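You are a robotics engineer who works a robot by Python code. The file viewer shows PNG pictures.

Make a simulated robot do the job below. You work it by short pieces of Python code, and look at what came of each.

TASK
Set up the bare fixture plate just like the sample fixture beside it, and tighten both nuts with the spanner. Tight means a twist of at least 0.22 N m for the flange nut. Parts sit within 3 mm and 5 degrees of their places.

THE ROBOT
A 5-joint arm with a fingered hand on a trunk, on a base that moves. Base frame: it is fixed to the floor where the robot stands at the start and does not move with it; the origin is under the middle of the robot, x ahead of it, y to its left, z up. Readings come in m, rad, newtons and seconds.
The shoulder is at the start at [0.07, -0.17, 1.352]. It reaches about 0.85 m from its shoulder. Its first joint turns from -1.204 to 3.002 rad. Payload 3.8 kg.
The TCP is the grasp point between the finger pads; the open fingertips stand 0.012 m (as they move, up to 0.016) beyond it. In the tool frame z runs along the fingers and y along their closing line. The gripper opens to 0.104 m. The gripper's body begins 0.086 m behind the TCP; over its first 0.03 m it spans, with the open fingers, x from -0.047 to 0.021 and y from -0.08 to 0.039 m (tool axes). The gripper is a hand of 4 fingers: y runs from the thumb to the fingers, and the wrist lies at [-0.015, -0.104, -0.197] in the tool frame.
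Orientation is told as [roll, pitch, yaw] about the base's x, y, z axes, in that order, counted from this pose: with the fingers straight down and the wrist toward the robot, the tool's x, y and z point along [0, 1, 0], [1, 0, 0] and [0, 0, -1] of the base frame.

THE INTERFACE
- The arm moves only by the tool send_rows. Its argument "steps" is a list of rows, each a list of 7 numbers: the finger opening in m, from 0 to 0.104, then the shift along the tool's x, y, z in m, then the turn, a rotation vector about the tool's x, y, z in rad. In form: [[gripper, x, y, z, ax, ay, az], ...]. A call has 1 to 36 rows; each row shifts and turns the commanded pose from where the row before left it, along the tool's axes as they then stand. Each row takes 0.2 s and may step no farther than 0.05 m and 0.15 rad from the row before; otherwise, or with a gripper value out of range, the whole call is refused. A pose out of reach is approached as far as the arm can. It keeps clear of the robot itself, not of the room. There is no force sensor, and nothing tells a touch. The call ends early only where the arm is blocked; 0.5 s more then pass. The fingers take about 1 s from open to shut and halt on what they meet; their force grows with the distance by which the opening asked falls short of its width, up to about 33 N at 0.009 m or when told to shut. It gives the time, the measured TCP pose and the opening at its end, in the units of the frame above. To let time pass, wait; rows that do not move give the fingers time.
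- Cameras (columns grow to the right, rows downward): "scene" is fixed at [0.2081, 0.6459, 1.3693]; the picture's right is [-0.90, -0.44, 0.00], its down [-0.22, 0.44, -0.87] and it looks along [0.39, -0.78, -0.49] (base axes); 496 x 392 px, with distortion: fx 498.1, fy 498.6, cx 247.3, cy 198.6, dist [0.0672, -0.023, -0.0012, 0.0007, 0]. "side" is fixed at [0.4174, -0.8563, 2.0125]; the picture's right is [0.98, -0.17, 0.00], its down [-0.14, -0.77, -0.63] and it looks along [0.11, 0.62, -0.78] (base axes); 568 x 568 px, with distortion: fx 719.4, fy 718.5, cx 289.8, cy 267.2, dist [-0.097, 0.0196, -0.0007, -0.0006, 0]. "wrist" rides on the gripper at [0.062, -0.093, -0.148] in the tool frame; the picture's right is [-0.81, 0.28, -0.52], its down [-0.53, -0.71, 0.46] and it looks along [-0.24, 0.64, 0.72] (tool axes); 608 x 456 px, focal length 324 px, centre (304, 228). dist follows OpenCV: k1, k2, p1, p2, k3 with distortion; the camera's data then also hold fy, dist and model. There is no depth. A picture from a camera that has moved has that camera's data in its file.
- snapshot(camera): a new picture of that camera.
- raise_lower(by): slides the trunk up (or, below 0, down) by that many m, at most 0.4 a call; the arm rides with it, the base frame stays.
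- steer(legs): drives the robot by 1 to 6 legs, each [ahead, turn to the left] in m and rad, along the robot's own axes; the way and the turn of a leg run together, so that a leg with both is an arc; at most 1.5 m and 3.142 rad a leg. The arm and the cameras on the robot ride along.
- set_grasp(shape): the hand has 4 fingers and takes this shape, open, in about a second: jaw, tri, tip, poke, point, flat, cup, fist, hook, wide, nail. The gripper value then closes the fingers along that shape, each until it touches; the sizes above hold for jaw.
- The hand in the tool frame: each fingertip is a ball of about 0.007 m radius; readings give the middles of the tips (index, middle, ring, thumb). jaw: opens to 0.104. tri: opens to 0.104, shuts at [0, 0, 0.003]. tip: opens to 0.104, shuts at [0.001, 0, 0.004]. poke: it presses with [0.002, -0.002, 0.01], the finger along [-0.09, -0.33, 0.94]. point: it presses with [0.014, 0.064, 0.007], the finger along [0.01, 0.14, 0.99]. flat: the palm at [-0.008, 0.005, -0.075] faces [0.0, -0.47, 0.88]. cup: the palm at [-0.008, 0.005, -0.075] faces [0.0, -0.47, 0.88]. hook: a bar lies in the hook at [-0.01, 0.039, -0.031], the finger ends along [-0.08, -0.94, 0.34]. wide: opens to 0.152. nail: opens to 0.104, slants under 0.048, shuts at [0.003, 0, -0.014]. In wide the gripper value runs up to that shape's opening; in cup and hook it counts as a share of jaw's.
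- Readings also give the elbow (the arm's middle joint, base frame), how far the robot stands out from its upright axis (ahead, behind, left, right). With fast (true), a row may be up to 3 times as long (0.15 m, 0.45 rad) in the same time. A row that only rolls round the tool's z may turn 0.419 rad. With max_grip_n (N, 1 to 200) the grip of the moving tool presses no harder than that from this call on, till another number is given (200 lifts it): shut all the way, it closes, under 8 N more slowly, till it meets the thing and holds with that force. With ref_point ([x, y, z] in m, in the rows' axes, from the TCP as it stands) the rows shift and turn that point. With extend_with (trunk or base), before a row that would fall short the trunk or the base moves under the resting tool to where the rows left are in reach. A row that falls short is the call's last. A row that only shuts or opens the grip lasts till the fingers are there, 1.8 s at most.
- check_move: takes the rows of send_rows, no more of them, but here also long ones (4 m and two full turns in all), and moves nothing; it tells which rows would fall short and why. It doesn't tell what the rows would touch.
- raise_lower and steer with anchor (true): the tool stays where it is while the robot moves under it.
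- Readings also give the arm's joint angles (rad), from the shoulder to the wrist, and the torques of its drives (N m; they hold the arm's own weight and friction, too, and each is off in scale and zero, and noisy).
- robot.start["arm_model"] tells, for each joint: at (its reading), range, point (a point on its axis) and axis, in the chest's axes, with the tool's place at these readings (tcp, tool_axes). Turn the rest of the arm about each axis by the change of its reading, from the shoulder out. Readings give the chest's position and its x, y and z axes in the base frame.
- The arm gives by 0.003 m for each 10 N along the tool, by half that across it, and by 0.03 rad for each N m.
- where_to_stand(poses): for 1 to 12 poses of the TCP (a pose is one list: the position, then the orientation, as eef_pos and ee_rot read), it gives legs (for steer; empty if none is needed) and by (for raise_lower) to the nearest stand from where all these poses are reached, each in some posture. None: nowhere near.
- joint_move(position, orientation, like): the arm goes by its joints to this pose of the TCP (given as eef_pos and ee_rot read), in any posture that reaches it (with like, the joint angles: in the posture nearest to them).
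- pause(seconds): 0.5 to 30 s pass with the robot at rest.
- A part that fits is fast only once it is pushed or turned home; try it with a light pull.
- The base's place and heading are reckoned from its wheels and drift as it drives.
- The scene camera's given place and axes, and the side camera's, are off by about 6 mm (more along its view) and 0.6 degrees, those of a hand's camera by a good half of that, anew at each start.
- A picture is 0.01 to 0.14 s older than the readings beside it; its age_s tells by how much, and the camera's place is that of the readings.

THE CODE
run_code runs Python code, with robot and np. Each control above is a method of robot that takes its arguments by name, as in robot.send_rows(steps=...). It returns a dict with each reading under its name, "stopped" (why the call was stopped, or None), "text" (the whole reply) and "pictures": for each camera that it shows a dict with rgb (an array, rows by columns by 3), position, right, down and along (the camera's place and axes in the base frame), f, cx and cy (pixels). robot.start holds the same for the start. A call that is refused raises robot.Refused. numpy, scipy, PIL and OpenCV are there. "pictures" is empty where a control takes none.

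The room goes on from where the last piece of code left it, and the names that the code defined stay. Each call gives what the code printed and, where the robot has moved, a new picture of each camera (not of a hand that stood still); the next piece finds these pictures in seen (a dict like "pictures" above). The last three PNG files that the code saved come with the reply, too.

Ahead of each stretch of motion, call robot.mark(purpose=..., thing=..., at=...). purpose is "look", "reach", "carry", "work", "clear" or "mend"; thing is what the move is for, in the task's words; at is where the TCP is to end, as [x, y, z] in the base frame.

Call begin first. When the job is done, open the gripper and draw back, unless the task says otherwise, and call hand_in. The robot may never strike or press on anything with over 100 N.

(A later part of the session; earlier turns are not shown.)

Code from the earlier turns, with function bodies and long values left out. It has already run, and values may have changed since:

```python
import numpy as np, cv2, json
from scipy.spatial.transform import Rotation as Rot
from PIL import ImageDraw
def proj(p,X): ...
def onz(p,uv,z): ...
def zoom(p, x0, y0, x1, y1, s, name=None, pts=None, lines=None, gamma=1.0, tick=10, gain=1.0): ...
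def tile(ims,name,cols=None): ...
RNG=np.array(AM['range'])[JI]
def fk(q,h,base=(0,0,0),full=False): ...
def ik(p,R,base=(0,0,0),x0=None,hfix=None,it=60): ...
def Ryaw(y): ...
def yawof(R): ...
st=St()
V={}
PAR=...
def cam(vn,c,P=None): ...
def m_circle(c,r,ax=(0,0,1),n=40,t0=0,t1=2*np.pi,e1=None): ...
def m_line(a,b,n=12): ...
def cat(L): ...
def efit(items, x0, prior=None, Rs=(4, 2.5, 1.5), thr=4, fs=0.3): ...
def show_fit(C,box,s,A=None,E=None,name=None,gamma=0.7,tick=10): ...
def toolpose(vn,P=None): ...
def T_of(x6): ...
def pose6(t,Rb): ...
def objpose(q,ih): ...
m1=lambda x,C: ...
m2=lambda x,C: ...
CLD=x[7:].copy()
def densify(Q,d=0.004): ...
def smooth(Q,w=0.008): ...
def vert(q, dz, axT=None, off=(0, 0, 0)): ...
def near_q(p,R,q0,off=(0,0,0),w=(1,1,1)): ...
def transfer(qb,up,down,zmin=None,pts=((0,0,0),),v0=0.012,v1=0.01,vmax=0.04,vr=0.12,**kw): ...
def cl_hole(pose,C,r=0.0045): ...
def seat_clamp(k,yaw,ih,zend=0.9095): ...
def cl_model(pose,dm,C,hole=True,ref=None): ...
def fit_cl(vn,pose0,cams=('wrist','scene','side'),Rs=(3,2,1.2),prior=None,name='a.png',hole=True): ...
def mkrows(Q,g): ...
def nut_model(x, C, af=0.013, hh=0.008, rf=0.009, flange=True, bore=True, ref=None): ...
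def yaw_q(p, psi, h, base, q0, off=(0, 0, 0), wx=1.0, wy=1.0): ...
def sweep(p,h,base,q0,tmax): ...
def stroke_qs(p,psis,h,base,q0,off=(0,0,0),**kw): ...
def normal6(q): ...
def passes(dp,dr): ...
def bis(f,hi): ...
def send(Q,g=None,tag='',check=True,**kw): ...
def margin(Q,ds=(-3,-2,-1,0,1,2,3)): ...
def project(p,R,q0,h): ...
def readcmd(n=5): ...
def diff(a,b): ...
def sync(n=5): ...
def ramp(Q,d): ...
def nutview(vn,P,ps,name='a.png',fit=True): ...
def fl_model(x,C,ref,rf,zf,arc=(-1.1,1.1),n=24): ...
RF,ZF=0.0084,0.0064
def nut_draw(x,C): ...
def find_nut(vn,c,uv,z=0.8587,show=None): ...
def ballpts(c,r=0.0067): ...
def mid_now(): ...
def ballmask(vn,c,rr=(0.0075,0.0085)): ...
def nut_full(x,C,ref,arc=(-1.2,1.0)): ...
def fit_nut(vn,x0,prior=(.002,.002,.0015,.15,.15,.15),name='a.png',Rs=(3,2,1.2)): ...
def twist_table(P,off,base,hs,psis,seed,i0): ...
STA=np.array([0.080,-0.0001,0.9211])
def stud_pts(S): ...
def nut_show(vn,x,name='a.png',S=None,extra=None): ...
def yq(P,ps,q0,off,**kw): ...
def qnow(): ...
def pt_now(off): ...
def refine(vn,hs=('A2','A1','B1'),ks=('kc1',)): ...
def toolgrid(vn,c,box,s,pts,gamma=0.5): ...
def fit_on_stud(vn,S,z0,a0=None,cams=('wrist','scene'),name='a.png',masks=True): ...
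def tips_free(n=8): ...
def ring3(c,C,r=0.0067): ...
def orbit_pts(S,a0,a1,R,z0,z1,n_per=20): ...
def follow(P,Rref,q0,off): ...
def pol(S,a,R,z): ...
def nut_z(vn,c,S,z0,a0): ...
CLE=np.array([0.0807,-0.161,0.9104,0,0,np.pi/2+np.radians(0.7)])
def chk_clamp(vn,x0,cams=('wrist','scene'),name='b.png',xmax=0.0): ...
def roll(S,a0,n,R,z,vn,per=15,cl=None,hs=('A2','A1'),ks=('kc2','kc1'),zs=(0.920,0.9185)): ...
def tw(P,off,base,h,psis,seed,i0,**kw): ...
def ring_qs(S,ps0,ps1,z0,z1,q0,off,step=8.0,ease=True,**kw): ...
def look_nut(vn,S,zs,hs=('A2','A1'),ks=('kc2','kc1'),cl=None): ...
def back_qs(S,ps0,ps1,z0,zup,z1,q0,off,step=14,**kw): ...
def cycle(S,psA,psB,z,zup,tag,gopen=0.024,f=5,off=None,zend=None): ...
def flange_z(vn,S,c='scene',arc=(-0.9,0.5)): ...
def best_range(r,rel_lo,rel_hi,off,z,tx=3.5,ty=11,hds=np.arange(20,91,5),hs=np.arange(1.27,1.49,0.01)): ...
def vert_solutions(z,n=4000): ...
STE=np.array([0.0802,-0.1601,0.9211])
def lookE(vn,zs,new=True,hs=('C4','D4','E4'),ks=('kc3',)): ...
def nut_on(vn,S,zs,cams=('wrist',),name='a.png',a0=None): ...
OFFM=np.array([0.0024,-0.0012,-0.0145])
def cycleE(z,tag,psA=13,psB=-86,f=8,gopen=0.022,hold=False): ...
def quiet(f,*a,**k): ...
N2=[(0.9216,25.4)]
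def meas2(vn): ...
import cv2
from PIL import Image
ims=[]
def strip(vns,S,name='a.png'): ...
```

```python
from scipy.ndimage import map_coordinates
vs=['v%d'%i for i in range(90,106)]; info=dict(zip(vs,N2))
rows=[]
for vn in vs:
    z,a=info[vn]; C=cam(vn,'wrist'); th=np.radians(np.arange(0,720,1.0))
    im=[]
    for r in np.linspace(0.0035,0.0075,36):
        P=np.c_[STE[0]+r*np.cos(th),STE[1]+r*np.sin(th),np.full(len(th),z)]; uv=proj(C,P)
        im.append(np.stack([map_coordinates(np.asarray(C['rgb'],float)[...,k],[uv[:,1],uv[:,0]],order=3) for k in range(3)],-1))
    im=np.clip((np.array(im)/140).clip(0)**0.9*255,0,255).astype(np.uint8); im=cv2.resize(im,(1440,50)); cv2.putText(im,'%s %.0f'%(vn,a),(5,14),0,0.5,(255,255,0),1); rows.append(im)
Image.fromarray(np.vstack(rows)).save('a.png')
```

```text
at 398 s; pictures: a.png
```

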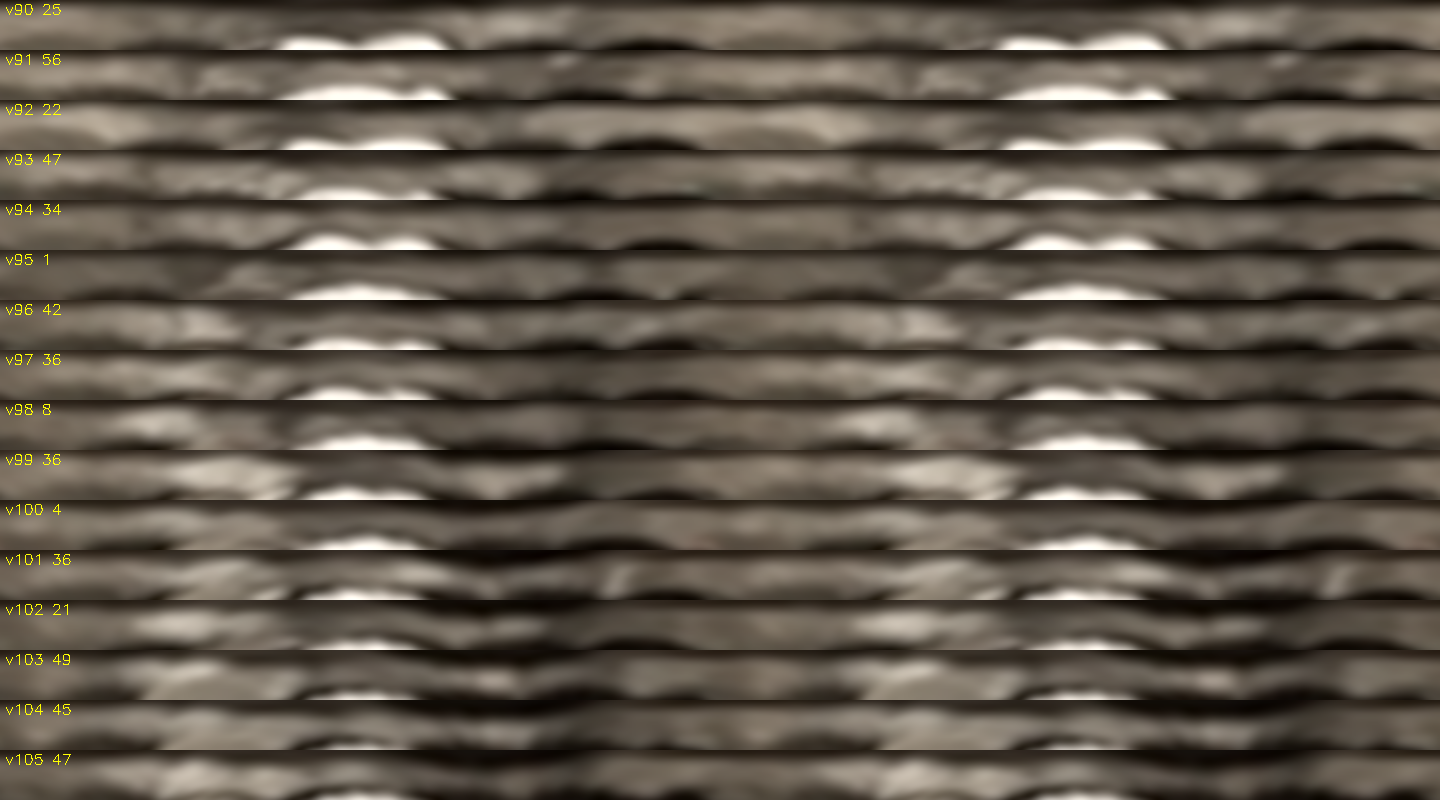

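```python
res=[]
for vn in vs:
    z,a=info[vn]; C=cam(vn,'wrist')
    # local registration: clamp edges + stud as rigid, shift in image plane (du,dv in plate xy)
    x0=CLE
    def modc(x,C):
        A,T=cl_model(np.r_[x[:2],x0[2:5],x[2]],CLD,C,False,x0); A0,_=cl_model(x0,CLD,C,False,x0); t,R=T_of(x0); loc=(A0-t)@R
        k=(loc[:,0]<0.04)&(np.linalg.norm(proj(C,A0)-proj(C,t+[0,0,0.004]),axis=1)>0.012*C['f']/np.linalg.norm(t-C['position'])); return A[k],T[k]
    y=efit([(C,modc,None)],x0[[0,1,5]],[.001,.001,.01],Rs=(3,2,1.2),thr=2)
    ref=np.r_[STE[:2],z,0,0,0]
    def mod(x,C): return cat([nut_model(np.r_[x[0],x[1],0.919,0,0,x[2]],C,bore=False,af=0.0133),fl_model(np.r_[x[0],x[1],0.919,0,0,0],C,ref,RF,0.007,arc=(-1.2,1.2),n=16)])
    p0=onz(C,proj(C,np.r_[STE[:2],z])[0],0.919)
    w=efit([(C,mod,ballmask(vn,'wrist'))],[p0[0],p0[1],np.radians(a)],[.002,.002,.3],Rs=(1.5,1.2),thr=2.0)
    d=np.r_[STE[:2],0.919]-C['position']; hd=d[:2]/-d[2]
    e=w[:2]-STE[:2]-(y[:2]-CLE[:2]); dz=e@hd/(hd@hd); lat=np.cross(hd/np.linalg.norm(hd),e)
    print(vn,'z rel clamp %.2f  raw %.2f lat %.2f flats %.1f res %.2f'%(919+dz*1000,919+(w[:2]-STE[:2])@hd/(hd@hd)*1000,lat*1000,np.degrees(w[2])%60,efit.res))
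```

```text
Traceback (most recent call last):
  File "code191", line 13, in <module>
    w=efit([(C,mod,ballmask(vn,'wrist'))],[p0[0],p0[1],np.radians(a)],[.002,.002,.3],Rs=(1.5,1.2),thr=2.0)
                                                 ~~^^^
IndexError: index 1 is out of bounds for axis 0 with size 1
at 398 s; pictures: none, as the robot has not moved
```

```python
for vn in vs:
    z,a=info[vn]; C=cam(vn,'wrist')
    x0=CLE
    y=efit([(C,modc,None)],x0[[0,1,5]],[.001,.001,.01],Rs=(3,2,1.2),thr=2)
    ref=np.r_[STE[:2],z,0,0,0]
    def mod(x,C): return cat([nut_model(np.r_[x[0],x[1],0.919,0,0,x[2]],C,bore=False,af=0.0133),fl_model(np.r_[x[0],x[1],0.919,0,0,0],C,ref,RF,0.007,arc=(-1.2,1.2),n=16)])
    p0=np.ravel(onz(C,proj(C,np.r_[STE[:2],z])[0],0.919))
    w=efit([(C,mod,ballmask(vn,'wrist'))],[p0[0],p0[1],np.radians(a)],[.002,.002,.3],Rs=(1.5,1.2),thr=2.0)
    d=np.r_[STE[:2],0.919]-C['position']; hd=d[:2]/-d[2]
    e=w[:2]-STE[:2]-(y[:2]-CLE[:2]); dz=e@hd/(hd@hd); hn=hd/np.linalg.norm(hd); lat=hn[0]*e[1]-hn[1]*e[0]
    print(vn,'z rel clamp %.2f  raw %.2f lat %.2f flats %.1f res %.2f'%(919+dz*1000,919+(w[:2]-STE[:2])@hd/(hd@hd)*1000,lat*1000,np.degrees(w[2])%60,efit.res))
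```

```text
v90 z rel clamp 921.89  raw 921.72 lat 0.56 flats 25.0 res 0.25
v91 z rel clamp 922.13  raw 922.37 lat 0.62 flats 53.4 res 0.23
v92 z rel clamp 921.24  raw 921.43 lat 0.44 flats 23.7 res 0.26
v93 z rel clamp 921.07  raw 921.27 lat 0.58 flats 49.5 res 0.39
v94 z rel clamp 920.74  raw 920.73 lat 0.61 flats 32.2 res 0.28
v95 z rel clamp 920.47  raw 920.51 lat 0.75 flats 58.9 res 0.18
v96 z rel clamp 920.31  raw 920.20 lat 0.69 flats 42.0 res 0.16
v97 z rel clamp 919.85  raw 920.02 lat 0.63 flats 36.0 res 0.14
v98 z rel clamp 919.61  raw 919.69 lat 0.75 flats 5.3 res 0.25
v99 z rel clamp 919.40  raw 919.41 lat 0.64 flats 36.6 res 0.24
v100 z rel clamp 919.15  raw 919.16 lat 0.40 flats 4.2 res 0.22
v101 z rel clamp 919.15  raw 919.32 lat 0.38 flats 38.8 res 0.35
v102 z rel clamp 918.65  raw 918.42 lat 0.53 flats 19.5 res 0.22
v103 z rel clamp 918.58  raw 918.59 lat 0.46 flats 52.5 res 0.27
v104 z rel clamp 918.33  raw 918.40 lat 0.79 flats 45.0 res 0.44
v105 z rel clamp 918.86  raw 918.86 lat 0.48 flats 52.3 res 0.28
at 398 s; pictures: none, as the robot has not moved
```

```python
NUTE=np.r_[STE[:2],0.9185,0,0,np.radians(48)]
cand=[]
for vn in V:
    if 'wrist' not in V[vn]: continue
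    try: C=cam(vn,'wrist')
    except Exception as e: continue
    P=np.array([[0.369,0.172,0.853],[0.373,0.0225,0.853]]); uv=proj(C,P); d=np.linalg.norm(P-C['position'],axis=1); fr=(P-C['position'])@C['along']
    if (fr>0).all() and (uv[:,0]>10).all() and (uv[:,0]<598).all() and (uv[:,1]>10).all() and (uv[:,1]<446).all(): cand.append((vn,uv.round().tolist(),d.round(3),C['position'].round(3),'D'+vn in PAR))
for c in cand: print(c)
```

```text
('v7', [[305.0, 38.0], [372.0, 117.0]], array([0.541, 0.498]), array([-0.07 , -0.062,  1.066]), True)
('v8', [[322.0, 20.0], [390.0, 105.0]], array([0.53 , 0.487]), array([-0.071, -0.06 ,  1.036]), True)
('v13', [[142.0, 30.0], [257.0, 102.0]], array([0.479, 0.461]), array([-0.003,  0.031,  1.12 ]), True)
('v17', [[33.0, 29.0], [255.0, 151.0]], array([0.282, 0.255]), array([0.185, 0.044, 1.024]), False)
('v18', [[41.0, 142.0], [209.0, 218.0]], array([0.356, 0.335]), array([0.184, 0.042, 1.129]), False)
('v29', [[453.0, 169.0], [455.0, 213.0]], array([0.838, 0.725]), array([-0.031, -0.509,  1.135]), False)
('v30', [[496.0, 139.0], [506.0, 185.0]], array([0.809, 0.691]), array([-0.032, -0.508,  1.033]), False)
('v31', [[496.0, 140.0], [506.0, 186.0]], array([0.809, 0.691]), array([-0.032, -0.507,  1.033]), False)
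('v32', [[198.0, 65.0], [291.0, 139.0]], array([0.477, 0.476]), array([-0.017,  0.082,  1.12 ]), True)
('v33', [[220.0, 41.0], [321.0, 118.0]], array([0.453, 0.451]), array([-0.012,  0.081,  1.08 ]), True)
('v34', [[229.0, 20.0], [333.0, 103.0]], array([0.44 , 0.438]), array([-0.012,  0.081,  1.055]), True)
('v35', [[229.0, 21.0], [333.0, 104.0]], array([0.441, 0.439]), array([-0.012,  0.081,  1.055]), False)
('v36', [[206.0, 33.0], [269.0, 134.0]], array([0.464, 0.38 ]), array([ 0.095, -0.145,  1.051]), False)
('v37', [[213.0, 11.0], [275.0, 111.0]], array([0.475, 0.385]), array([ 0.101, -0.168,  1.049]), False)
('v45', [[344.0, 48.0], [372.0, 128.0]], array([0.523, 0.416]), array([ 0.115, -0.247,  1.038]), False)
('v46', [[364.0, 19.0], [398.0, 101.0]], array([0.507, 0.396]), array([ 0.117, -0.245,  0.993]), False)
('v47', [[362.0, 15.0], [396.0, 98.0]], array([0.505, 0.394]), array([ 0.115, -0.243,  0.988]), True)
('v48', [[362.0, 15.0], [396.0, 99.0]], array([0.505, 0.394]), array([ 0.115, -0.243,  0.988]), False)
('v49', [[366.0, 32.0], [398.0, 111.0]], array([0.511, 0.399]), array([ 0.124, -0.25 ,  1.005]), False)
('v50', [[361.0, 269.0], [360.0, 391.0]], array([0.445, 0.391]), array([ 0.145, -0.058,  1.161]), True)
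('v51', [[476.0, 256.0], [504.0, 376.0]], array([0.491, 0.437]), array([ 0.007, -0.078,  1.069]), True)
('v52', [[466.0, 230.0], [501.0, 344.0]], array([0.49, 0.44]), array([-0.001, -0.07 ,  1.065]), True)
('v53', [[462.0, 223.0], [498.0, 336.0]], array([0.49 , 0.441]), array([-0.005, -0.066,  1.062]), True)
('v54', [[442.0, 184.0], [485.0, 289.0]], array([0.489, 0.446]), array([-0.015, -0.049,  1.062]), True)
('v55', [[382.0, 118.0], [440.0, 211.0]], array([0.483, 0.452]), array([-0.027, -0.012,  1.06 ]), True)
('v56', [[197.0, 21.0], [308.0, 99.0]], array([0.446, 0.438]), array([-0.014,  0.065,  1.054]), True)
('v57', [[198.0, 22.0], [309.0, 100.0]], array([0.446, 0.439]), array([-0.014,  0.065,  1.054]), True)
('v58', [[266.0, 96.0], [348.0, 171.0]], array([0.473, 0.455]), array([-0.014,  0.03 ,  1.092]), True)
('v59', [[285.0, 64.0], [365.0, 144.0]], array([0.482, 0.46 ]), array([-0.031,  0.017,  1.074]), True)
('v60', [[285.0, 60.0], [365.0, 142.0]], array([0.478, 0.455]), array([-0.028,  0.015,  1.068]), True)
('v61', [[284.0, 63.0], [364.0, 145.0]], array([0.477, 0.455]), array([-0.027,  0.017,  1.07 ]), True)
('v62', [[286.0, 62.0], [366.0, 143.0]], array([0.479, 0.456]), array([-0.029,  0.016,  1.069]), True)
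('v63', [[284.0, 63.0], [364.0, 144.0]], array([0.477, 0.454]), array([-0.027,  0.018,  1.068]), True)
('v64', [[284.0, 63.0], [364.0, 145.0]], array([0.476, 0.454]), array([-0.027,  0.018,  1.068]), True)
('v65', [[292.0, 70.0], [370.0, 150.0]], array([0.485, 0.465]), array([-0.036,  0.021,  1.075]), True)
('v66', [[383.0, 139.0], [425.0, 234.0]], array([0.499, 0.471]), array([-0.027, -0.005,  1.099]), True)
('v67', [[451.0, 273.0], [470.0, 389.0]], array([0.501, 0.448]), array([-0.01 , -0.081,  1.061]), True)
('v68', [[94.0, 22.0], [241.0, 78.0]], array([0.431, 0.429]), array([0.007, 0.082, 1.069]), True)
('v69', [[93.0, 23.0], [240.0, 79.0]], array([0.432, 0.43 ]), array([0.007, 0.081, 1.07 ]), True)
('v70', [[94.0, 25.0], [240.0, 80.0]], array([0.433, 0.431]), array([0.006, 0.08 , 1.07 ]), True)
('v71', [[220.0, 50.0], [324.0, 117.0]], array([0.461, 0.449]), array([-0.017,  0.049,  1.073]), True)
('v72', [[358.0, 114.0], [419.0, 203.0]], array([0.487, 0.459]), array([-0.03 , -0.001,  1.071]), True)
('v73a', [[135.0, 30.0], [267.0, 90.0]], array([0.441, 0.436]), array([-0.001,  0.072,  1.071]), False)
('v73', [[137.0, 30.0], [268.0, 90.0]], array([0.441, 0.436]), array([-0.001,  0.072,  1.07 ]), True)
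('v74', [[106.0, 24.0], [248.0, 82.0]], array([0.434, 0.431]), array([0.005, 0.079, 1.069]), True)
('v75', [[136.0, 129.0], [255.0, 174.0]], array([0.441, 0.45 ]), array([0.022, 0.115, 1.119]), False)
at 398 s; pictures: none, as the robot has not moved
```

```python
def ortho(C,u0,u1,v0,v1,z,res=0.0002,gamma=0.7):
    # top view: picture right = +v, down = +u
    us=np.arange(u0,u1,res); vv=np.arange(v0,v1,res); U,W=np.meshgrid(us,vv,indexing='ij')
    uv=proj(C,np.c_[U.ravel(),W.ravel(),np.full(U.size,z)]).reshape(*U.shape,2).astype(np.float32)
    im=cv2.remap(np.asarray(C['rgb'],np.float32),uv[...,0],uv[...,1],cv2.INTER_CUBIC)
    im=Image.fromarray((np.clip(im/255,0,1)**gamma*255).astype(np.uint8)); d=ImageDraw.Draw(im)
    for v in np.arange(np.ceil(v0*100),v1*100)/100: X=(v-v0)/res; d.line([X,0,X,6],fill='yellow'); d.text((X+2,5),'%.0f'%(v*1000),fill='yellow')
    for u in np.arange(np.ceil(u0*100),u1*100)/100: Y=(u-u0)/res; d.line([0,Y,6,Y],fill='yellow'); d.text((8,Y-5),'%.0f'%(u*1000),fill='yellow')
    return im
tile([ortho(cam(vn,c),0.345,0.40,0.0,0.20,0.855,0.00018) for vn,c in [('v17','wrist'),('v18','wrist'),('v50','wrist'),('v105','wrist')][:3]]+[ortho(cam('v87','side'),0.345,0.40,0.0,0.20,0.855,0.00018)],'a.png',cols=1)
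zoom(cam('v17','wrist'),10,10,290,180,5,'b.png',gamma=.7,tick=20)
```

```text
at 398 s; pictures: a.png, b.png
```

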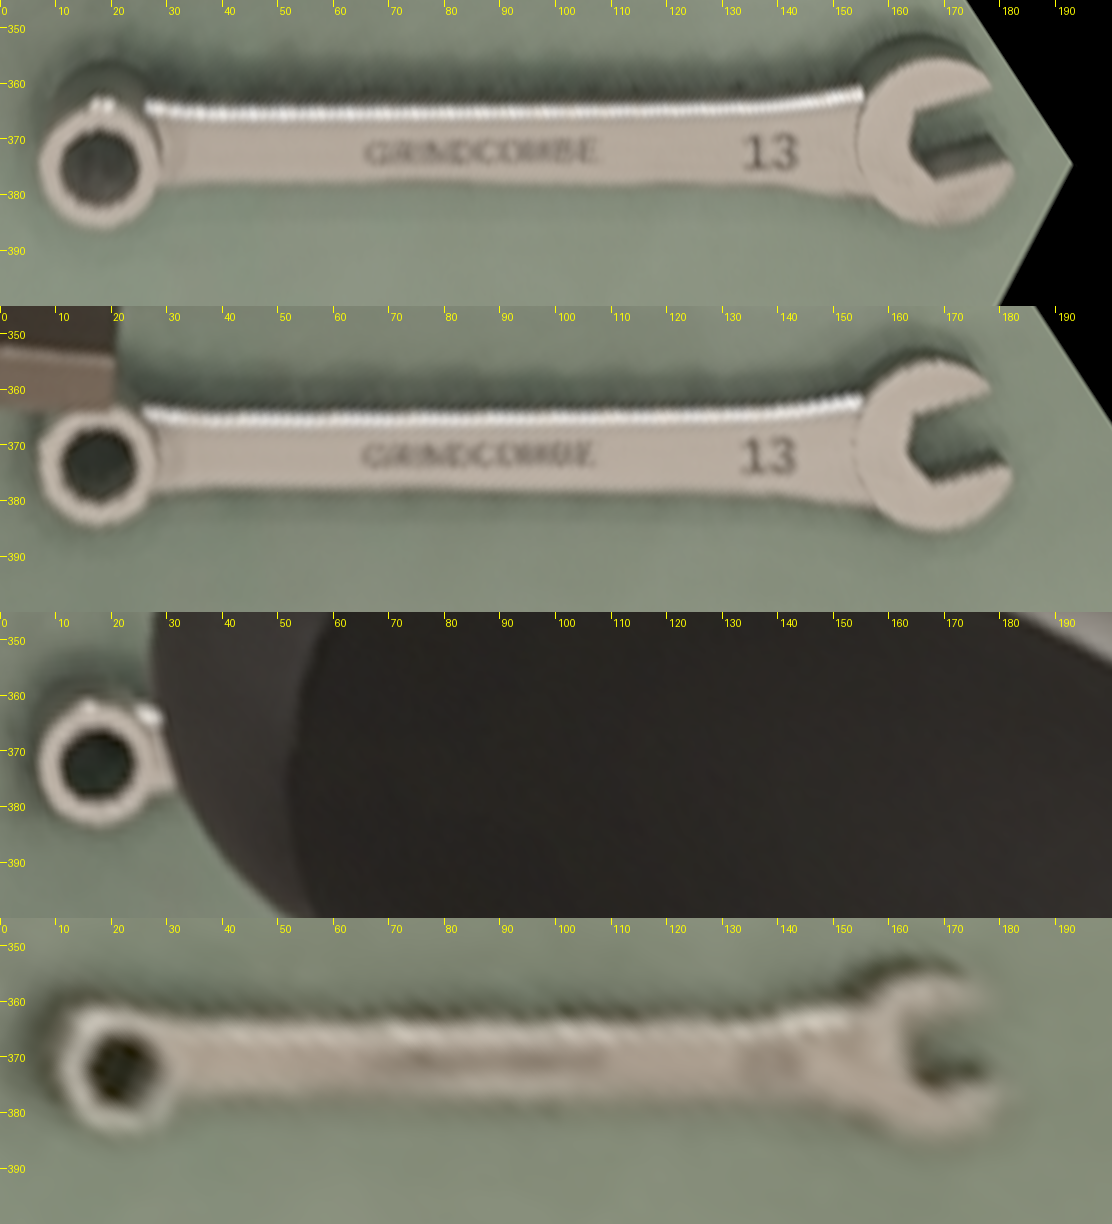

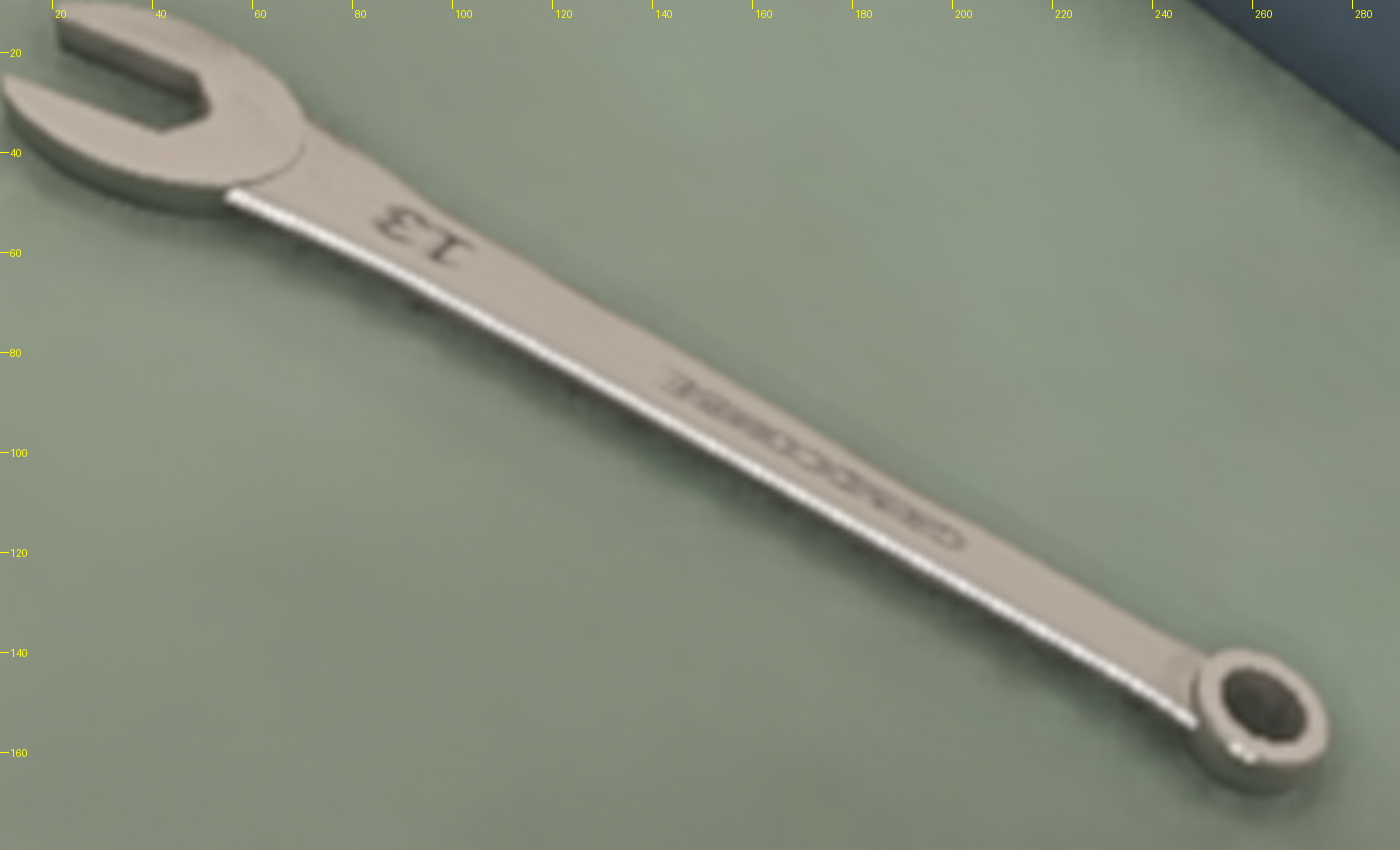

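```python
rng=np.random.default_rng(0)
def sols(pm,psi,base,n=14):
    R=Ryaw(np.radians(psi)); p=np.array(pm)-R@OFFM; out=[]
    seeds=[np.r_[s,h] for s in ([0.8,0.6,0.6,-1.0,0.7],[-1.0,1.6,0.6,0.6,2.0],[-0.09,0.52,1.5,-1.9,2.3],[-0.9,2.0,1.4,0.16,2.05],[0.5,0.5,1.5,-1.5,0.],[0.3,0.5,1.2,-1.5,-2.]) for h in (1.3,)]+[np.r_[rng.uniform(RNG[:,0],RNG[:,1]),rng.uniform(1.1,1.48)] for _ in range(n-6)]
    for s in seeds:
        x,e=ik(p,R,base,s,it=40)
        if e<2e-5 and 1.08<x[5]<1.49 and (x[:5]>RNG[:,0]+0.03).all() and (x[:5]<RNG[:,1]-0.03).all() and not any(np.abs(x-o).max()<0.02 for o in out): out.append(x)
    return out
import time; t0=time.time()
def tgt(S,b,r,z=0.919): return np.r_[S[0]+r*np.cos(np.radians(b)),S[1]+r*np.sin(np.radians(b)),z]
TG={'P0':([0.3715,0.097,0.8575],1),'P180':([0.3715,0.097,0.8575],181)}
for k,(pm,ps) in TG.items():
    print(k)
    for hd in range(-30,121,10):
        o=sols(pm,ps,np.r_[st.base[:2],np.radians(hd)])
        if o: print('  ',hd,[x.round(2).tolist() for x in o])
print(time.time()-t0)
```

```text
P0
   60 [[0.98, 0.63, 0.11, -0.62, 0.58, 1.3]]
P180
2.8974409103393555
at 398 s; pictures: none, as the robot has not moved
```

```python
def scan(pm,ps,bxy,hs=(1.12,1.2,1.3,1.4,1.47),n=10):
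    # for each trunk height: headings that give an upright hand
    R=Ryaw(np.radians(ps)); p=np.array(pm)-R@OFFM; res=[]
    for h in hs:
        out=[]
        seeds=[np.r_[s,hd] for s in ([0.8,0.6,0.6,-1.0,0.7],[-1.0,1.6,0.6,0.6,2.0],[-0.09,0.52,1.5,-1.9,2.3],[-0.9,2.0,1.4,0.16,2.05],[0.5,0.5,1.5,-1.5,0.],[0.3,0.5,1.2,-1.5,-2.],[-0.9,2.0,1.0,0.5,-1.]) for hd in (0.,1.2)]
        for s in seeds:
            x=s.copy()
            for it in range(40):
                p1,R1,pts,axs=fk(x[:5],h,np.r_[bxy,x[5]],True)
                J=np.vstack([np.cross(axs,p1-pts).T,0.2*axs.T]); J=np.c_[J,np.r_[np.cross([0,0,1],p1-np.r_[bxy,0]),0,0,0.2]]
                r=np.r_[p-p1,0.2*Rot.from_matrix(R@R1.T).as_rotvec()]; d=np.linalg.solve(J.T@J+1e-6*np.eye(6),J.T@r); m=np.abs(d).max()
                if m>0.4: d*=0.4/m
                x+=d; x[4]=(x[4]+np.pi)%(2*np.pi)-np.pi; x[:4]=np.clip(x[:4],RNG[:4,0],RNG[:4,1])
                if m<1e-6: break
            x[5]=(x[5]+np.pi)%(2*np.pi)-np.pi
            if np.linalg.norm(r)<2e-5 and (x[:5]>RNG[:,0]+0.03).all() and (x[:5]<RNG[:,1]-0.03).all() and not any(np.abs(x-o).max()<0.02 for o in out): out.append(x)
        res+=[(h,x) for x in out]
    return res
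def pr(res): 
    for h,x in res: print('     h %.2f hd %4.0f'%(h,np.degrees(x[5])),x[:5].round(2))
for bxy in (st.base[:2],np.array([-0.388,-0.012])):
    print('BASE',bxy)
    for k,(pm,ps) in {'P0':([0.3715,0.097,0.8575],1),'P180':([0.3715,0.097,0.8575],181),
        'A open 185':(tgt(STA,185,.073),-85),'A open 245':(tgt(STA,245,.073),-25),'A open 5':(tgt(STA,5,.073),95),'A open 125':(tgt(STA,125,.073),-145),
        'E open -57':(tgt(STE,-57,.073),33),'E open 3':(tgt(STE,3,.073),93),'E open 123':(tgt(STE,123,.073),-147),
        'A ring 140':(tgt(STA,140,.08),50),'A ring 110':(tgt(STA,115,.08),25),'E ring 135':(tgt(STE,135,.08),45),'E ring 0':(tgt(STE,0,.08),-90)}.items():
        print(' ',k); pr(scan(pm,ps,bxy))
```

```text
BASE [-0.4507 -0.09  ]
  P0
     h 1.12 hd   51 [ 0.98  0.54  0.85 -1.31  0.5 ]
     h 1.20 hd   52 [ 0.9   0.53  0.69 -1.1   0.55]
  P180
  A open 185
  A open 245
     h 1.30 hd   51 [-0.25  0.67  2.29 -1.94  1.53]
     h 1.40 hd   61 [-0.53  0.73  2.06 -1.61  1.86]
     h 1.47 hd   73 [-0.7   0.73  1.83 -1.36  2.13]
  A open 5
     h 1.12 hd   43 [-0.67  2.27  1.65  0.59  1.6 ]
     h 1.20 hd   48 [-0.8   2.11  1.63  0.48  1.47]
     h 1.30 hd   58 [-0.93  1.8   1.53  0.42  1.29]
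     h 1.40 hd   76 [-1.    1.35  1.26  0.51  1.08]
     h 1.47 hd   98 [-0.9   0.9   0.69  0.84  0.95]
  A open 125
  E open -57
     h 1.20 hd   19 [-0.8   2.32  2.   -0.23  2.13]
     h 1.30 hd   31 [-0.92  1.85  1.92 -0.33  1.83]
     h 1.40 hd   46 [-0.9   1.32  1.69 -0.25  1.5 ]
     h 1.47 hd   54 [-0.82  1.03  1.43 -0.12  1.31]
  E open 3
     h 1.12 hd   30 [-0.69  2.26  1.56  0.78  1.41]
     h 1.20 hd   34 [-0.83  2.11  1.55  0.67  1.29]
     h 1.30 hd   45 [-0.98  1.82  1.44  0.61  1.12]
     h 1.40 hd   66 [-1.05  1.31  1.13  0.73  0.92]
  E open 123
  A ring 140
     h 1.20 hd   22 [ 0.33 -0.3   2.14 -1.9  -0.48]
     h 1.30 hd   17 [ 0.16 -0.36  1.93 -1.55 -0.61]
     h 1.30 hd   62 [-0.95  1.72  2.29 -0.84  1.89]
     h 1.40 hd   71 [-0.83  1.06  2.03 -0.72  1.34]
     h 1.47 hd   74 [-0.71  0.79  1.79 -0.57  1.09]
  A ring 110
     h 1.20 hd   43 [ 0.27  0.2   2.28 -1.93  0.32]
     h 1.30 hd   46 [ 0.02  0.26  2.14 -1.56  0.44]
     h 1.40 hd   79 [-0.86  1.09  2.02 -1.04  1.84]
     h 1.40 hd   55 [-0.2   0.41  1.94 -1.2   0.71]
  E ring 135
     h 1.20 hd   28 [-0.78  2.32  2.38 -0.57  2.1 ]
     h 1.30 hd   41 [-0.92  1.69  2.28 -0.66  1.63]
     h 1.40 hd   52 [-0.89  1.12  2.02 -0.53  1.22]
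     h 1.47 hd   58 [-0.82  0.85  1.78 -0.39  1.03]
  E ring 0
     h 1.40 hd   45 [ 0.22  0.55  1.33 -1.96  2.12]
     h 1.47 hd   48 [ 0.21  0.53  1.07 -1.72  2.18]
BASE [-0.388 -0.012]
  P0
     h 1.12 hd   38 [ 0.79  0.38  1.29 -1.53  0.45]
     h 1.20 hd   39 [ 0.68  0.39  1.19 -1.33  0.51]
     h 1.30 hd   43 [ 0.59  0.41  0.97 -1.04  0.59]
     h 1.40 hd   50 [ 0.61  0.48  0.5  -0.63  0.68]
  P180
  A open 185
  A open 245
  A open 5
     h 1.12 hd   33 [-0.61  2.32  1.88  0.51  1.52]
     h 1.20 hd   37 [-0.77  2.18  1.86  0.38  1.38]
     h 1.30 hd   46 [-0.95  1.88  1.77  0.3   1.18]
     h 1.40 hd   64 [-1.05  1.42  1.53  0.36  0.96]
     h 1.47 hd   81 [-1.03  1.02  1.19  0.55  0.82]
  A open 125
  E open -57
     h 1.12 hd    4 [-0.6   2.47  2.09 -0.03  2.11]
     h 1.20 hd    9 [-0.76  2.25  2.08 -0.19  1.94]
     h 1.30 hd   21 [-0.9   1.82  1.99 -0.28  1.65]
     h 1.40 hd   35 [-0.92  1.31  1.76 -0.2   1.34]
     h 1.47 hd   44 [-0.86  1.02  1.5  -0.06  1.17]
  E open 3
     h 1.12 hd   19 [-0.67  2.31  1.7   0.77  1.31]
     h 1.20 hd   23 [-0.82  2.18  1.69  0.65  1.19]
     h 1.30 hd   33 [-1.    1.91  1.59  0.57  1.02]
     h 1.40 hd   53 [-1.11  1.41  1.33  0.64  0.81]
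  E open 123
  A ring 140
     h 1.30 hd   54 [-0.92  1.36  2.47 -0.94  1.42]
     h 1.40 hd   60 [-0.84  0.83  2.18 -0.74  0.96]
     h 1.47 hd   62 [-0.76  0.62  1.93 -0.58  0.78]
  A ring 110
     h 1.30 hd   40 [-0.2   0.23  2.37 -1.56  0.38]
  E ring 135
     h 1.30 hd   29 [-0.94  1.59  2.37 -0.64  1.37]
     h 1.40 hd   41 [-0.95  1.06  2.1  -0.48  1.  ]
     h 1.47 hd   48 [-0.9   0.8   1.85 -0.32  0.84]
  E ring 0
     h 1.47 hd   41 [ 0.    0.52  1.37 -1.77  2.17]
at 398 s; pictures: none, as the robot has not moved
```

```python
def tl(pm,ps,h,seed):
    q,t,e,ev=yaw_q(np.array(pm,float),np.radians(ps),h,st.base,np.array(seed,float),OFFM); return q,(np.degrees(ev[:2]).round(1).tolist() if e<3e-4 else None)
print('pick')
for h in (1.12,1.15,1.18,1.2,1.23,1.26):
    print(h,[ (lambda r:(r[0].round(2).tolist(),r[1]))(tl([0.3715,0.097,z],1,h,[0.9,0.53,0.69,-1.1,0.55])) for z in (0.8575,0.885)])
for name,S,bs,hs,seed in (('A5',STA,range(50,-36,-10),(1.2,1.23,1.26,1.3),[-0.85,2.0,1.6,0.45,1.4]),('A245',STA,range(245,180,-10),(1.27,1.3,1.35,1.4,1.47),[-0.25,0.67,2.29,-1.94,1.53]),('E-57',STE,range(-27,-120,-10),(1.38,1.41,1.44,1.47),[-0.85,1.15,1.55,-0.18,1.4])):
    print(name,list(bs))
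    for h in hs:
        q=seed; o=[]
        for b in bs:
            q1,t=tl(tgt(S,b,.073),b+90,h,q); o.append(t); q=q1 if t else seed
        print('  ',h,o)
```

```text
pick
1.12 [([0.97, 0.54, 0.85, -1.31, 0.5], [0.1, 0.3]), ([1.01, 0.55, 0.88, -1.37, 0.48], [0.0, 0.2])]
1.15 [([0.94, 0.54, 0.81, -1.24, 0.52], [0.0, 0.2]), ([0.97, 0.54, 0.85, -1.31, 0.5], [0.1, 0.3])]
1.18 [([0.92, 0.52, 0.74, -1.15, 0.53], [-0.0, -0.2]), ([0.94, 0.53, 0.8, -1.23, 0.52], [0.0, 0.2])]
1.2 [([0.92, 0.52, 0.68, -1.09, 0.54], [-0.2, -0.6]), ([0.92, 0.53, 0.76, -1.17, 0.53], [-0.0, -0.1])]
1.23 [([0.93, 0.51, 0.55, -0.97, 0.55], [-0.3, -1.6]), ([0.92, 0.52, 0.67, -1.08, 0.55], [-0.2, -0.7])]
1.26 [([0.96, 0.49, 0.38, -0.8, 0.56], [0.0, -3.3]), ([0.93, 0.5, 0.54, -0.96, 0.55], [-0.3, -1.7])]
A5 [50, 40, 30, 20, 10, 0, -10, -20, -30]
   1.2 [[-10.7, 2.5], [-8.4, 3.4], [-5.0, 3.1], [-0.8, 0.7], [3.3, -4.3], [6.0, -12.0], [6.6, -21.7], [4.8, -32.5], [0.6, -43.7]]
   1.23 [[-15.1, 1.9], [-13.4, 3.6], [-10.4, 4.5], [-6.1, 4.0], [-1.1, 1.1], [3.3, -5.3], [5.3, -14.5], [4.3, -25.2], [0.6, -36.2]]
   1.26 [[-19.6, 0.3], [-18.7, 2.6], [-16.6, 4.3], [-13.3, 5.2], [-8.7, 4.9], [-2.7, 2.3], [2.7, -4.9], [3.7, -15.9], [1.0, -27.3]]
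   1.3 [None, None, None, None, [-19.0, 5.9], [-15.3, 5.9], [-10.8, 4.7], [-5.0, 2.3], [2.4, -7.2]]
A245 [245, 235, 225, 215, 205, 195, 185]
   1.27 [None, None, None, None, None, None, None]
   1.3 [[-0.1, -0.0], None, None, None, None, None, None]
   1.35 [[-3.3, -0.7], [-6.2, -0.7], None, None, None, None, None]
   1.4 [[-6.5, -1.1], [-9.0, -0.8], [-11.0, 0.2], [-12.3, 1.6], None, None, None]
   1.47 [[-10.5, -1.6], [-12.7, -0.8], [-14.3, 0.6], [-15.1, 2.5], [-14.9, 4.4], [-13.7, 6.2], [-11.4, 7.3]]
E-57 [-27, -37, -47, -57, -67, -77, -87, -97, -107, -117]
   1.38 [[-1.2, -4.1], [-4.3, -12.1], [-8.8, -19.1], [-14.7, -24.9], [-21.7, -29.0], None, None, None, None, [4.1, -2.0]]
   1.41 [[6.0, 6.5], [1.2, 0.8], [-4.7, -1.7], [-8.8, 5.0], [-6.7, 7.8], [-5.4, 6.2], [-3.6, 3.7], [-1.6, 1.2], [0.4, -0.2], [1.8, -0.7]]
   1.44 [[11.4, 12.4], [7.8, 5.5], [3.5, 1.4], [-0.3, -0.0], [-2.6, 0.3], [-3.2, 0.9], [-2.7, 1.0], [-1.9, 0.7], [-1.0, 0.3], [-0.3, 0.1]]
   1.47 [[13.9, 17.6], [11.3, 9.6], [7.5, 4.1], [3.6, 1.1], [0.5, 0.1], [-1.4, 0.1], [-2.3, 0.3], [-2.5, 0.5], [-2.5, 0.5], [-2.4, 0.5]]
at 398 s; pictures: none, as the robot has not moved
```

```python
for vn in V:
    if vn[1:].isdigit() and int(vn[1:])>=50 and 'scene' in V[vn]:
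        p,R=toolpose(vn); r=V[vn]['r']; print(vn,p.round(3),'psi %.0f'%np.degrees(yawof(R)),'open',r.get('gripper',r.get('opening')),np.array(r['fingertips']).round(4).tolist())
print(list(st.r.keys()))
```

```text
v50 [0.214 0.025 1.01 ] psi 81 open 0.0112 [[0.0042, 0.0121, -0.0138], [-0.0092, -0.0037, -0.0539], [-0.0249, -0.0062, -0.0623], [0.0025, -0.015, -0.015]]
v51 [0.083 0.    0.92 ] psi 79 open 0.0112 [[0.0042, 0.0121, -0.0138], [-0.0092, -0.0037, -0.0539], [-0.0249, -0.0062, -0.0623], [0.0025, -0.015, -0.015]]
v52 [ 0.083 -0.001  0.915] psi 73 open 0.0112 [[0.0042, 0.0121, -0.0138], [-0.0092, -0.0037, -0.0539], [-0.0246, -0.006, -0.0604], [0.0025, -0.015, -0.015]]
v53 [0.082 0.001 0.913] psi 71 open 0.0113 [[0.0042, 0.0121, -0.0138], [-0.0092, -0.0037, -0.0539], [-0.0246, -0.006, -0.0604], [0.0031, -0.0146, -0.0152]]
v54 [ 0.081 -0.     0.911] psi 61 open 0.0115 [[0.0042, 0.0121, -0.0138], [-0.0092, -0.0037, -0.0539], [-0.0246, -0.006, -0.0604], [0.0031, -0.0146, -0.0152]]
v55 [ 0.082 -0.001  0.91 ] psi 40 open 0.0114 [[0.0032, 0.0123, -0.014], [-0.0092, -0.0037, -0.0539], [-0.0246, -0.006, -0.0604], [0.0031, -0.0146, -0.0152]]
v56 [ 0.081 -0.003  0.91 ] psi -4 open 0.0103 [[0.0026, 0.0119, -0.0133], [-0.0084, -0.0035, -0.0576], [-0.0248, -0.0051, -0.0644], [0.0015, -0.014, -0.015]]
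v57 [ 0.081 -0.002  0.911] psi -4 open 0.0262 [[0.0022, 0.0192, -0.0142], [-0.0097, -0.0051, -0.0478], [-0.0249, -0.0074, -0.0557], [0.0019, -0.0213, -0.0149]]
v58 [0.098 0.002 0.947] psi 15 open 0.0001 [[0.0019, 0.005, 0.005], [-0.0089, -0.0023, -0.042], [-0.0254, -0.0073, -0.0516], [0.0095, -0.0015, -0.0391]]
v59 [ 0.077 -0.014  0.926] psi 17 open 0.0001 [[0.0034, -0.0027, 0.0016], [-0.009, -0.004, -0.047], [-0.0249, -0.0067, -0.0553], [0.0065, -0.0041, -0.0408]]
v60 [ 0.08  -0.016  0.921] psi 17 open 0.0001 [[0.002, 0.0015, 0.0026], [-0.009, -0.004, -0.047], [-0.0249, -0.0067, -0.0553], [0.0065, -0.0041, -0.0408]]
v61 [ 0.081 -0.014  0.923] psi 17 open 0.0001 [[0.002, 0.0015, 0.0026], [-0.009, -0.004, -0.047], [-0.0249, -0.0067, -0.0553], [0.0065, -0.0041, -0.0408]]
v62 [ 0.079 -0.014  0.922] psi 17 open 0.0001 [[0.0031, -0.002, 0.0027], [-0.009, -0.004, -0.047], [-0.0249, -0.0067, -0.0553], [0.0058, -0.004, -0.0419]]
v63 [ 0.082 -0.014  0.922] psi 17 open 0.0001 [[0.0019, 0.0001, 0.0035], [-0.009, -0.004, -0.047], [-0.0249, -0.0067, -0.0553], [0.0054, -0.0025, -0.0407]]
v64 [ 0.082 -0.014  0.922] psi 17 open 0.0001 [[0.002, 0.0018, 0.0039], [-0.009, -0.004, -0.047], [-0.0249, -0.0067, -0.0553], [0.0054, -0.0025, -0.0407]]
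v65 [ 0.073 -0.008  0.927] psi 17 open 0.0001 [[0.0033, -0.0023, 0.0019], [-0.009, -0.004, -0.047], [-0.0249, -0.0067, -0.0553], [0.0054, -0.0025, -0.0407]]
v66 [0.08  0.001 0.948] psi 45 open 0.0943 [[0.0013, 0.0578, 0.0017], [-0.009, -0.004, -0.047], [-0.0249, -0.0067, -0.0553], [0.0001, -0.0574, 0.0019]]
v67 [0.081 0.001 0.923] psi 81 open 0.0191 [[0.0006, 0.013, 0.0025], [-0.0092, -0.0037, -0.0491], [-0.0247, -0.007, -0.0568], [-0.0007, -0.0156, 0.0021]]
v68 [ 0.08 -0.    0.92] psi -22 open 0.0233 [[0.0003, 0.0185, 0.0042], [-0.0087, -0.0035, -0.0507], [-0.0254, -0.0084, -0.0564], [-0.0003, -0.0199, 0.0025]]
v69 [ 0.08  -0.001  0.921] psi -22 open 0.0255 [[-0.0006, 0.0202, 0.0037], [-0.0085, -0.0034, -0.0479], [-0.0252, -0.0073, -0.0549], [-0.0006, -0.0205, 0.0033]]
v70 [ 0.08  -0.     0.921] psi -22 open 0.0228 [[-0.0004, 0.0191, 0.0037], [-0.0083, -0.0043, -0.0513], [-0.0251, -0.0076, -0.056], [0.0, -0.02, 0.0027]]
v71 [0.08  0.    0.923] psi 0 open 0.0223 [[0.0001, 0.0188, 0.0042], [-0.0082, -0.0041, -0.0479], [-0.0258, -0.0068, -0.0564], [0.0, -0.019, 0.0041]]
v72 [0.081 0.001 0.923] psi 35 open 0.0059 [[0.0012, 0.0096, 0.0038], [-0.0092, -0.0035, -0.0573], [-0.0247, -0.0046, -0.0627], [-0.0023, -0.0122, 0.0022]]
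v73 [ 0.081 -0.001  0.921] psi -15 open 0.0243 [[0.0001, 0.0193, 0.0047], [-0.0086, -0.0035, -0.0513], [-0.0243, -0.0068, -0.0564], [0.0004, -0.021, 0.0028]]
v74 [ 0.081 -0.001  0.92 ] psi -20 open 0.0265 [[0.0005, 0.0194, 0.0043], [-0.0079, -0.003, -0.048], [-0.0251, -0.0071, -0.0548], [0.0, -0.0216, 0.0031]]
v75 [0.119 0.034 0.983] psi -16 open 0.0237 [[0.0001, 0.0195, 0.0042], [-0.0079, -0.003, -0.048], [-0.0251, -0.0071, -0.0548], [-0.0003, -0.0205, 0.003]]
v76 [-0.057 -0.593  0.985] psi -86 open 0.0979 [[-0.0002, 0.0582, 0.0015], [-0.0079, -0.003, -0.048], [-0.0251, -0.0071, -0.0548], [0.0001, -0.0603, 0.0008]]
v77 [ 0.217 -0.68   1.021] psi -62 open 0.0269 [[0.0022, 0.0214, -0.0139], [-0.009, -0.0038, -0.048], [-0.0251, -0.0071, -0.0548], [0.0023, -0.0212, -0.0154]]
v78 [ 0.217 -0.68   0.851] psi -62 open 0.0269 [[0.0022, 0.0214, -0.0139], [-0.009, -0.0038, -0.048], [-0.0251, -0.0071, -0.0548], [0.0023, -0.0212, -0.0154]]
v79 [ 0.215 -0.68   0.845] psi -61 open 0.0273 [[0.0022, 0.0214, -0.0139], [-0.009, -0.0038, -0.048], [-0.0251, -0.0071, -0.0548], [0.0023, -0.0212, -0.0154]]
v80 [ 0.216 -0.679  0.842] psi -61 open 0.0274 [[0.0022, 0.0214, -0.0139], [-0.009, -0.0038, -0.048], [-0.0251, -0.0071, -0.0548], [0.0023, -0.0212, -0.0154]]
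v82 [ 0.214 -0.678  0.857] psi -62 open 0.0109 [[0.0037, 0.0118, -0.0131], [-0.0088, -0.0031, -0.0538], [-0.0251, -0.0072, -0.0614], [0.0035, -0.0156, -0.0157]]
v83 [ 0.083 -0.156  0.959] psi 13 open 0.0108 [[0.0031, 0.0124, -0.0136], [-0.0089, -0.0041, -0.0541], [-0.0253, -0.0059, -0.0614], [0.0018, -0.0146, -0.0145]]
v84 [ 0.082 -0.161  0.916] psi 10 open 0.0108 [[0.0031, 0.0124, -0.0136], [-0.0089, -0.0041, -0.0541], [-0.0253, -0.0059, -0.0614], [0.0018, -0.0146, -0.0145]]
v85 [ 0.081 -0.158  0.912] psi 10 open 0.0108 [[0.0026, 0.0109, -0.0143], [-0.0089, -0.0041, -0.0541], [-0.0253, -0.0059, -0.0614], [0.0018, -0.0146, -0.0145]]
v86 [ 0.08  -0.162  0.907] psi -86 open 0.0087 [[0.0027, 0.011, -0.0131], [-0.008, -0.0029, -0.0567], [-0.0248, -0.0047, -0.0639], [0.002, -0.0142, -0.0156]]
v87 [ 0.079 -0.162  0.907] psi -86 open 0.0222 [[0.0027, 0.0189, -0.0133], [-0.0082, -0.003, -0.0496], [-0.0256, -0.007, -0.0568], [0.002, -0.0197, -0.0154]]
v88 [ 0.077 -0.163  0.909] psi -86 open 0.0219 [[0.0024, 0.018, -0.0131], [-0.0097, -0.0043, -0.0489], [-0.025, -0.007, -0.0555], [0.0033, -0.0195, -0.0153]]
['stopped', 'text', 'time', 'eef_pos', 'ee_rot', 'opening', 'shape', 'fingertips', 'joint angles', 'joint torques', 'elbow', "joints allow a turn about the tool's z of", 'trunk travel left (down, up)', 'robot x, y, heading', 'stands out', 'chest position', 'chest axes', 'pictures']
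at 398 s; pictures: none, as the robot has not moved
```

```python
def toolplane(vn,c,x=0.003,y0=-0.07,y1=0.08,z0=-0.08,z1=0.02,res=0.00022,gamma=0.55):
    p,R=toolpose(vn); C=cam(vn,c); ys=np.arange(y0,y1,res); zs=np.arange(z0,z1,res); Z,Y=np.meshgrid(zs,ys,indexing='ij')
    uv=proj(C,p+np.c_[np.full(Y.size,x),Y.ravel(),Z.ravel()]@R.T).reshape(*Y.shape,2).astype(np.float32)
    im=cv2.remap(np.asarray(C['rgb'],np.float32),uv[...,0],uv[...,1],cv2.INTER_CUBIC)
    im=Image.fromarray((np.clip(im/200,0,1)**gamma*255).astype(np.uint8)); d=ImageDraw.Draw(im)
    for y in np.arange(np.ceil(y0*100),y1*100)/100:
        for z in np.arange(np.ceil(z0*100),z1*100)/100: X,Yy=(y-y0)/res,(z-z0)/res; d.ellipse([X-1,Yy-1,X+1,Yy+1],fill='yellow')
        d.text((X+2,2),'%.0f'%(y*1000),fill='yellow')
    for z in np.arange(np.ceil(z0*100),z1*100)/100: d.text((2,(z-z0)/res),'%.0f'%(z*1000),fill='yellow')
    for t in np.array(V[vn]['r']['fingertips'])[[0,3]]: X,Yy=(t[1]-y0)/res,(t[2]-z0)/res; rr=0.007/res; d.ellipse([X-rr,Yy-rr,X+rr,Yy+rr],outline='cyan')
    return im
tile([toolplane('v56','scene'),toolplane('v83','scene'),toolplane('v56','side'),toolplane('v83','side')],'a.png',cols=2)
```

```text
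at 398 s; pictures: a.png
```

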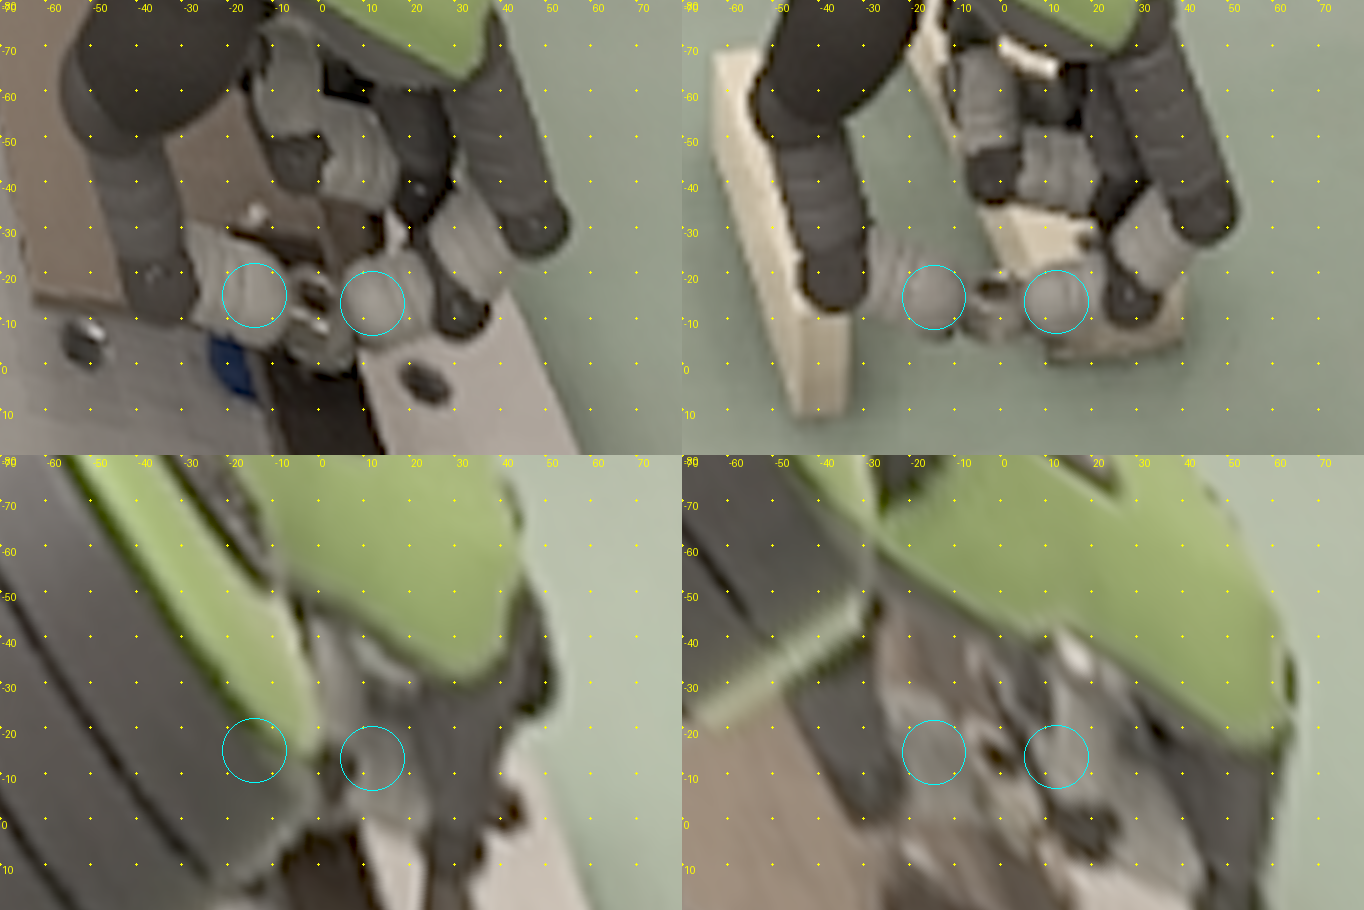

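```python
def spn_model(x,C=None,parts=('ring','handle','jaw')):
    # x: pose of the jaw's nut centre on the head's top face; local x toward the open end
    t,R=T_of(x); L=[]; a=np.radians(15); ex=np.array([np.cos(a),np.sin(a),0]); ey=np.array([-np.sin(a),np.cos(a),0])
    if 'ring' in parts: L.append(m_circle([-SPD['L'],0,SPD['dz']],0.0071,n=16))
    if 'jaw' in parts:
        for s in (1,-1): L.append(m_line(ex*-0.002+ey*s*SPD['g']/2,ex*0.008+ey*s*SPD['g']/2,6))
    A,T=cat(L); return t+A@R.T,T@R.T
SPD=dict(L=0.1525,dz=0.0015,g=0.0135)
vns=['v50','v51','v52','v53','v54','v55','v58','v59','v66','v67','v72','v32','v33','v13']
x0=np.array([0.3695,0.170,0.8565,0,0,np.pi/2+0.012])
def m2(y,C):
    SPD['L']=y[4]; SPD['dz']=y[5]; return spn_model(np.r_[y[:3],0,0,y[3]],C)
use=['v51','v52','v54','v55','v58','v59','v66','v67','v72','v32','v33']
y=efit([(cam(vn,'wrist'),m2,None) for vn in use]+[(cam('v87','side'),m2,None)],[0.3695,0.170,0.8565,np.pi/2+0.012,0.1525,0.0015],[.003,.003,.002,.03,.002,.001],Rs=(2,1.5,1.2),thr=3); print(y,efit.res,efit.n)
ims=[]
for vn in ('v55','v58','v67','v72'):
    C=cam(vn,'wrist'); A=m2(y,C)[0]; uv=proj(C,A); c=uv.mean(0).astype(int); ims.append(show_fit(C,(c[0]-70,c[1]-80,c[0]+60,c[1]+80),4,A,tick=20))
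tile(ims,'a.png',cols=2)
PG=np.array([y[0]-0.086*np.cos(y[3]),y[1]-0.086*np.sin(y[3]),0.8575]); PSG=np.degrees(y[3])-90; print(PG,PSG)
qh,t=tl(PG+[0,0,0.028],PSG,1.17,[0.9,0.53,0.69,-1.1,0.55]); print(qh,t); print(fk(qh,1.17,st.base,True)[2])
```

```text
[0.3695 0.1701 0.8542 1.5802 0.1525 0.0034] 0.49124374470788656 202
[0.3703 0.0841 0.8575] 0.5367362357579708
[ 0.9142  0.5554  0.8712 -1.2872  0.5137] [0.4, 1.6]
[[-0.329  -0.0985  1.1701]
 [-0.2752 -0.142   1.1701]
 [ 0.0191 -0.0627  1.0176]
 [ 0.2659  0.0707  1.0679]
 [ 0.2993  0.0698  1.0243]]
at 398 s; pictures: a.png
```

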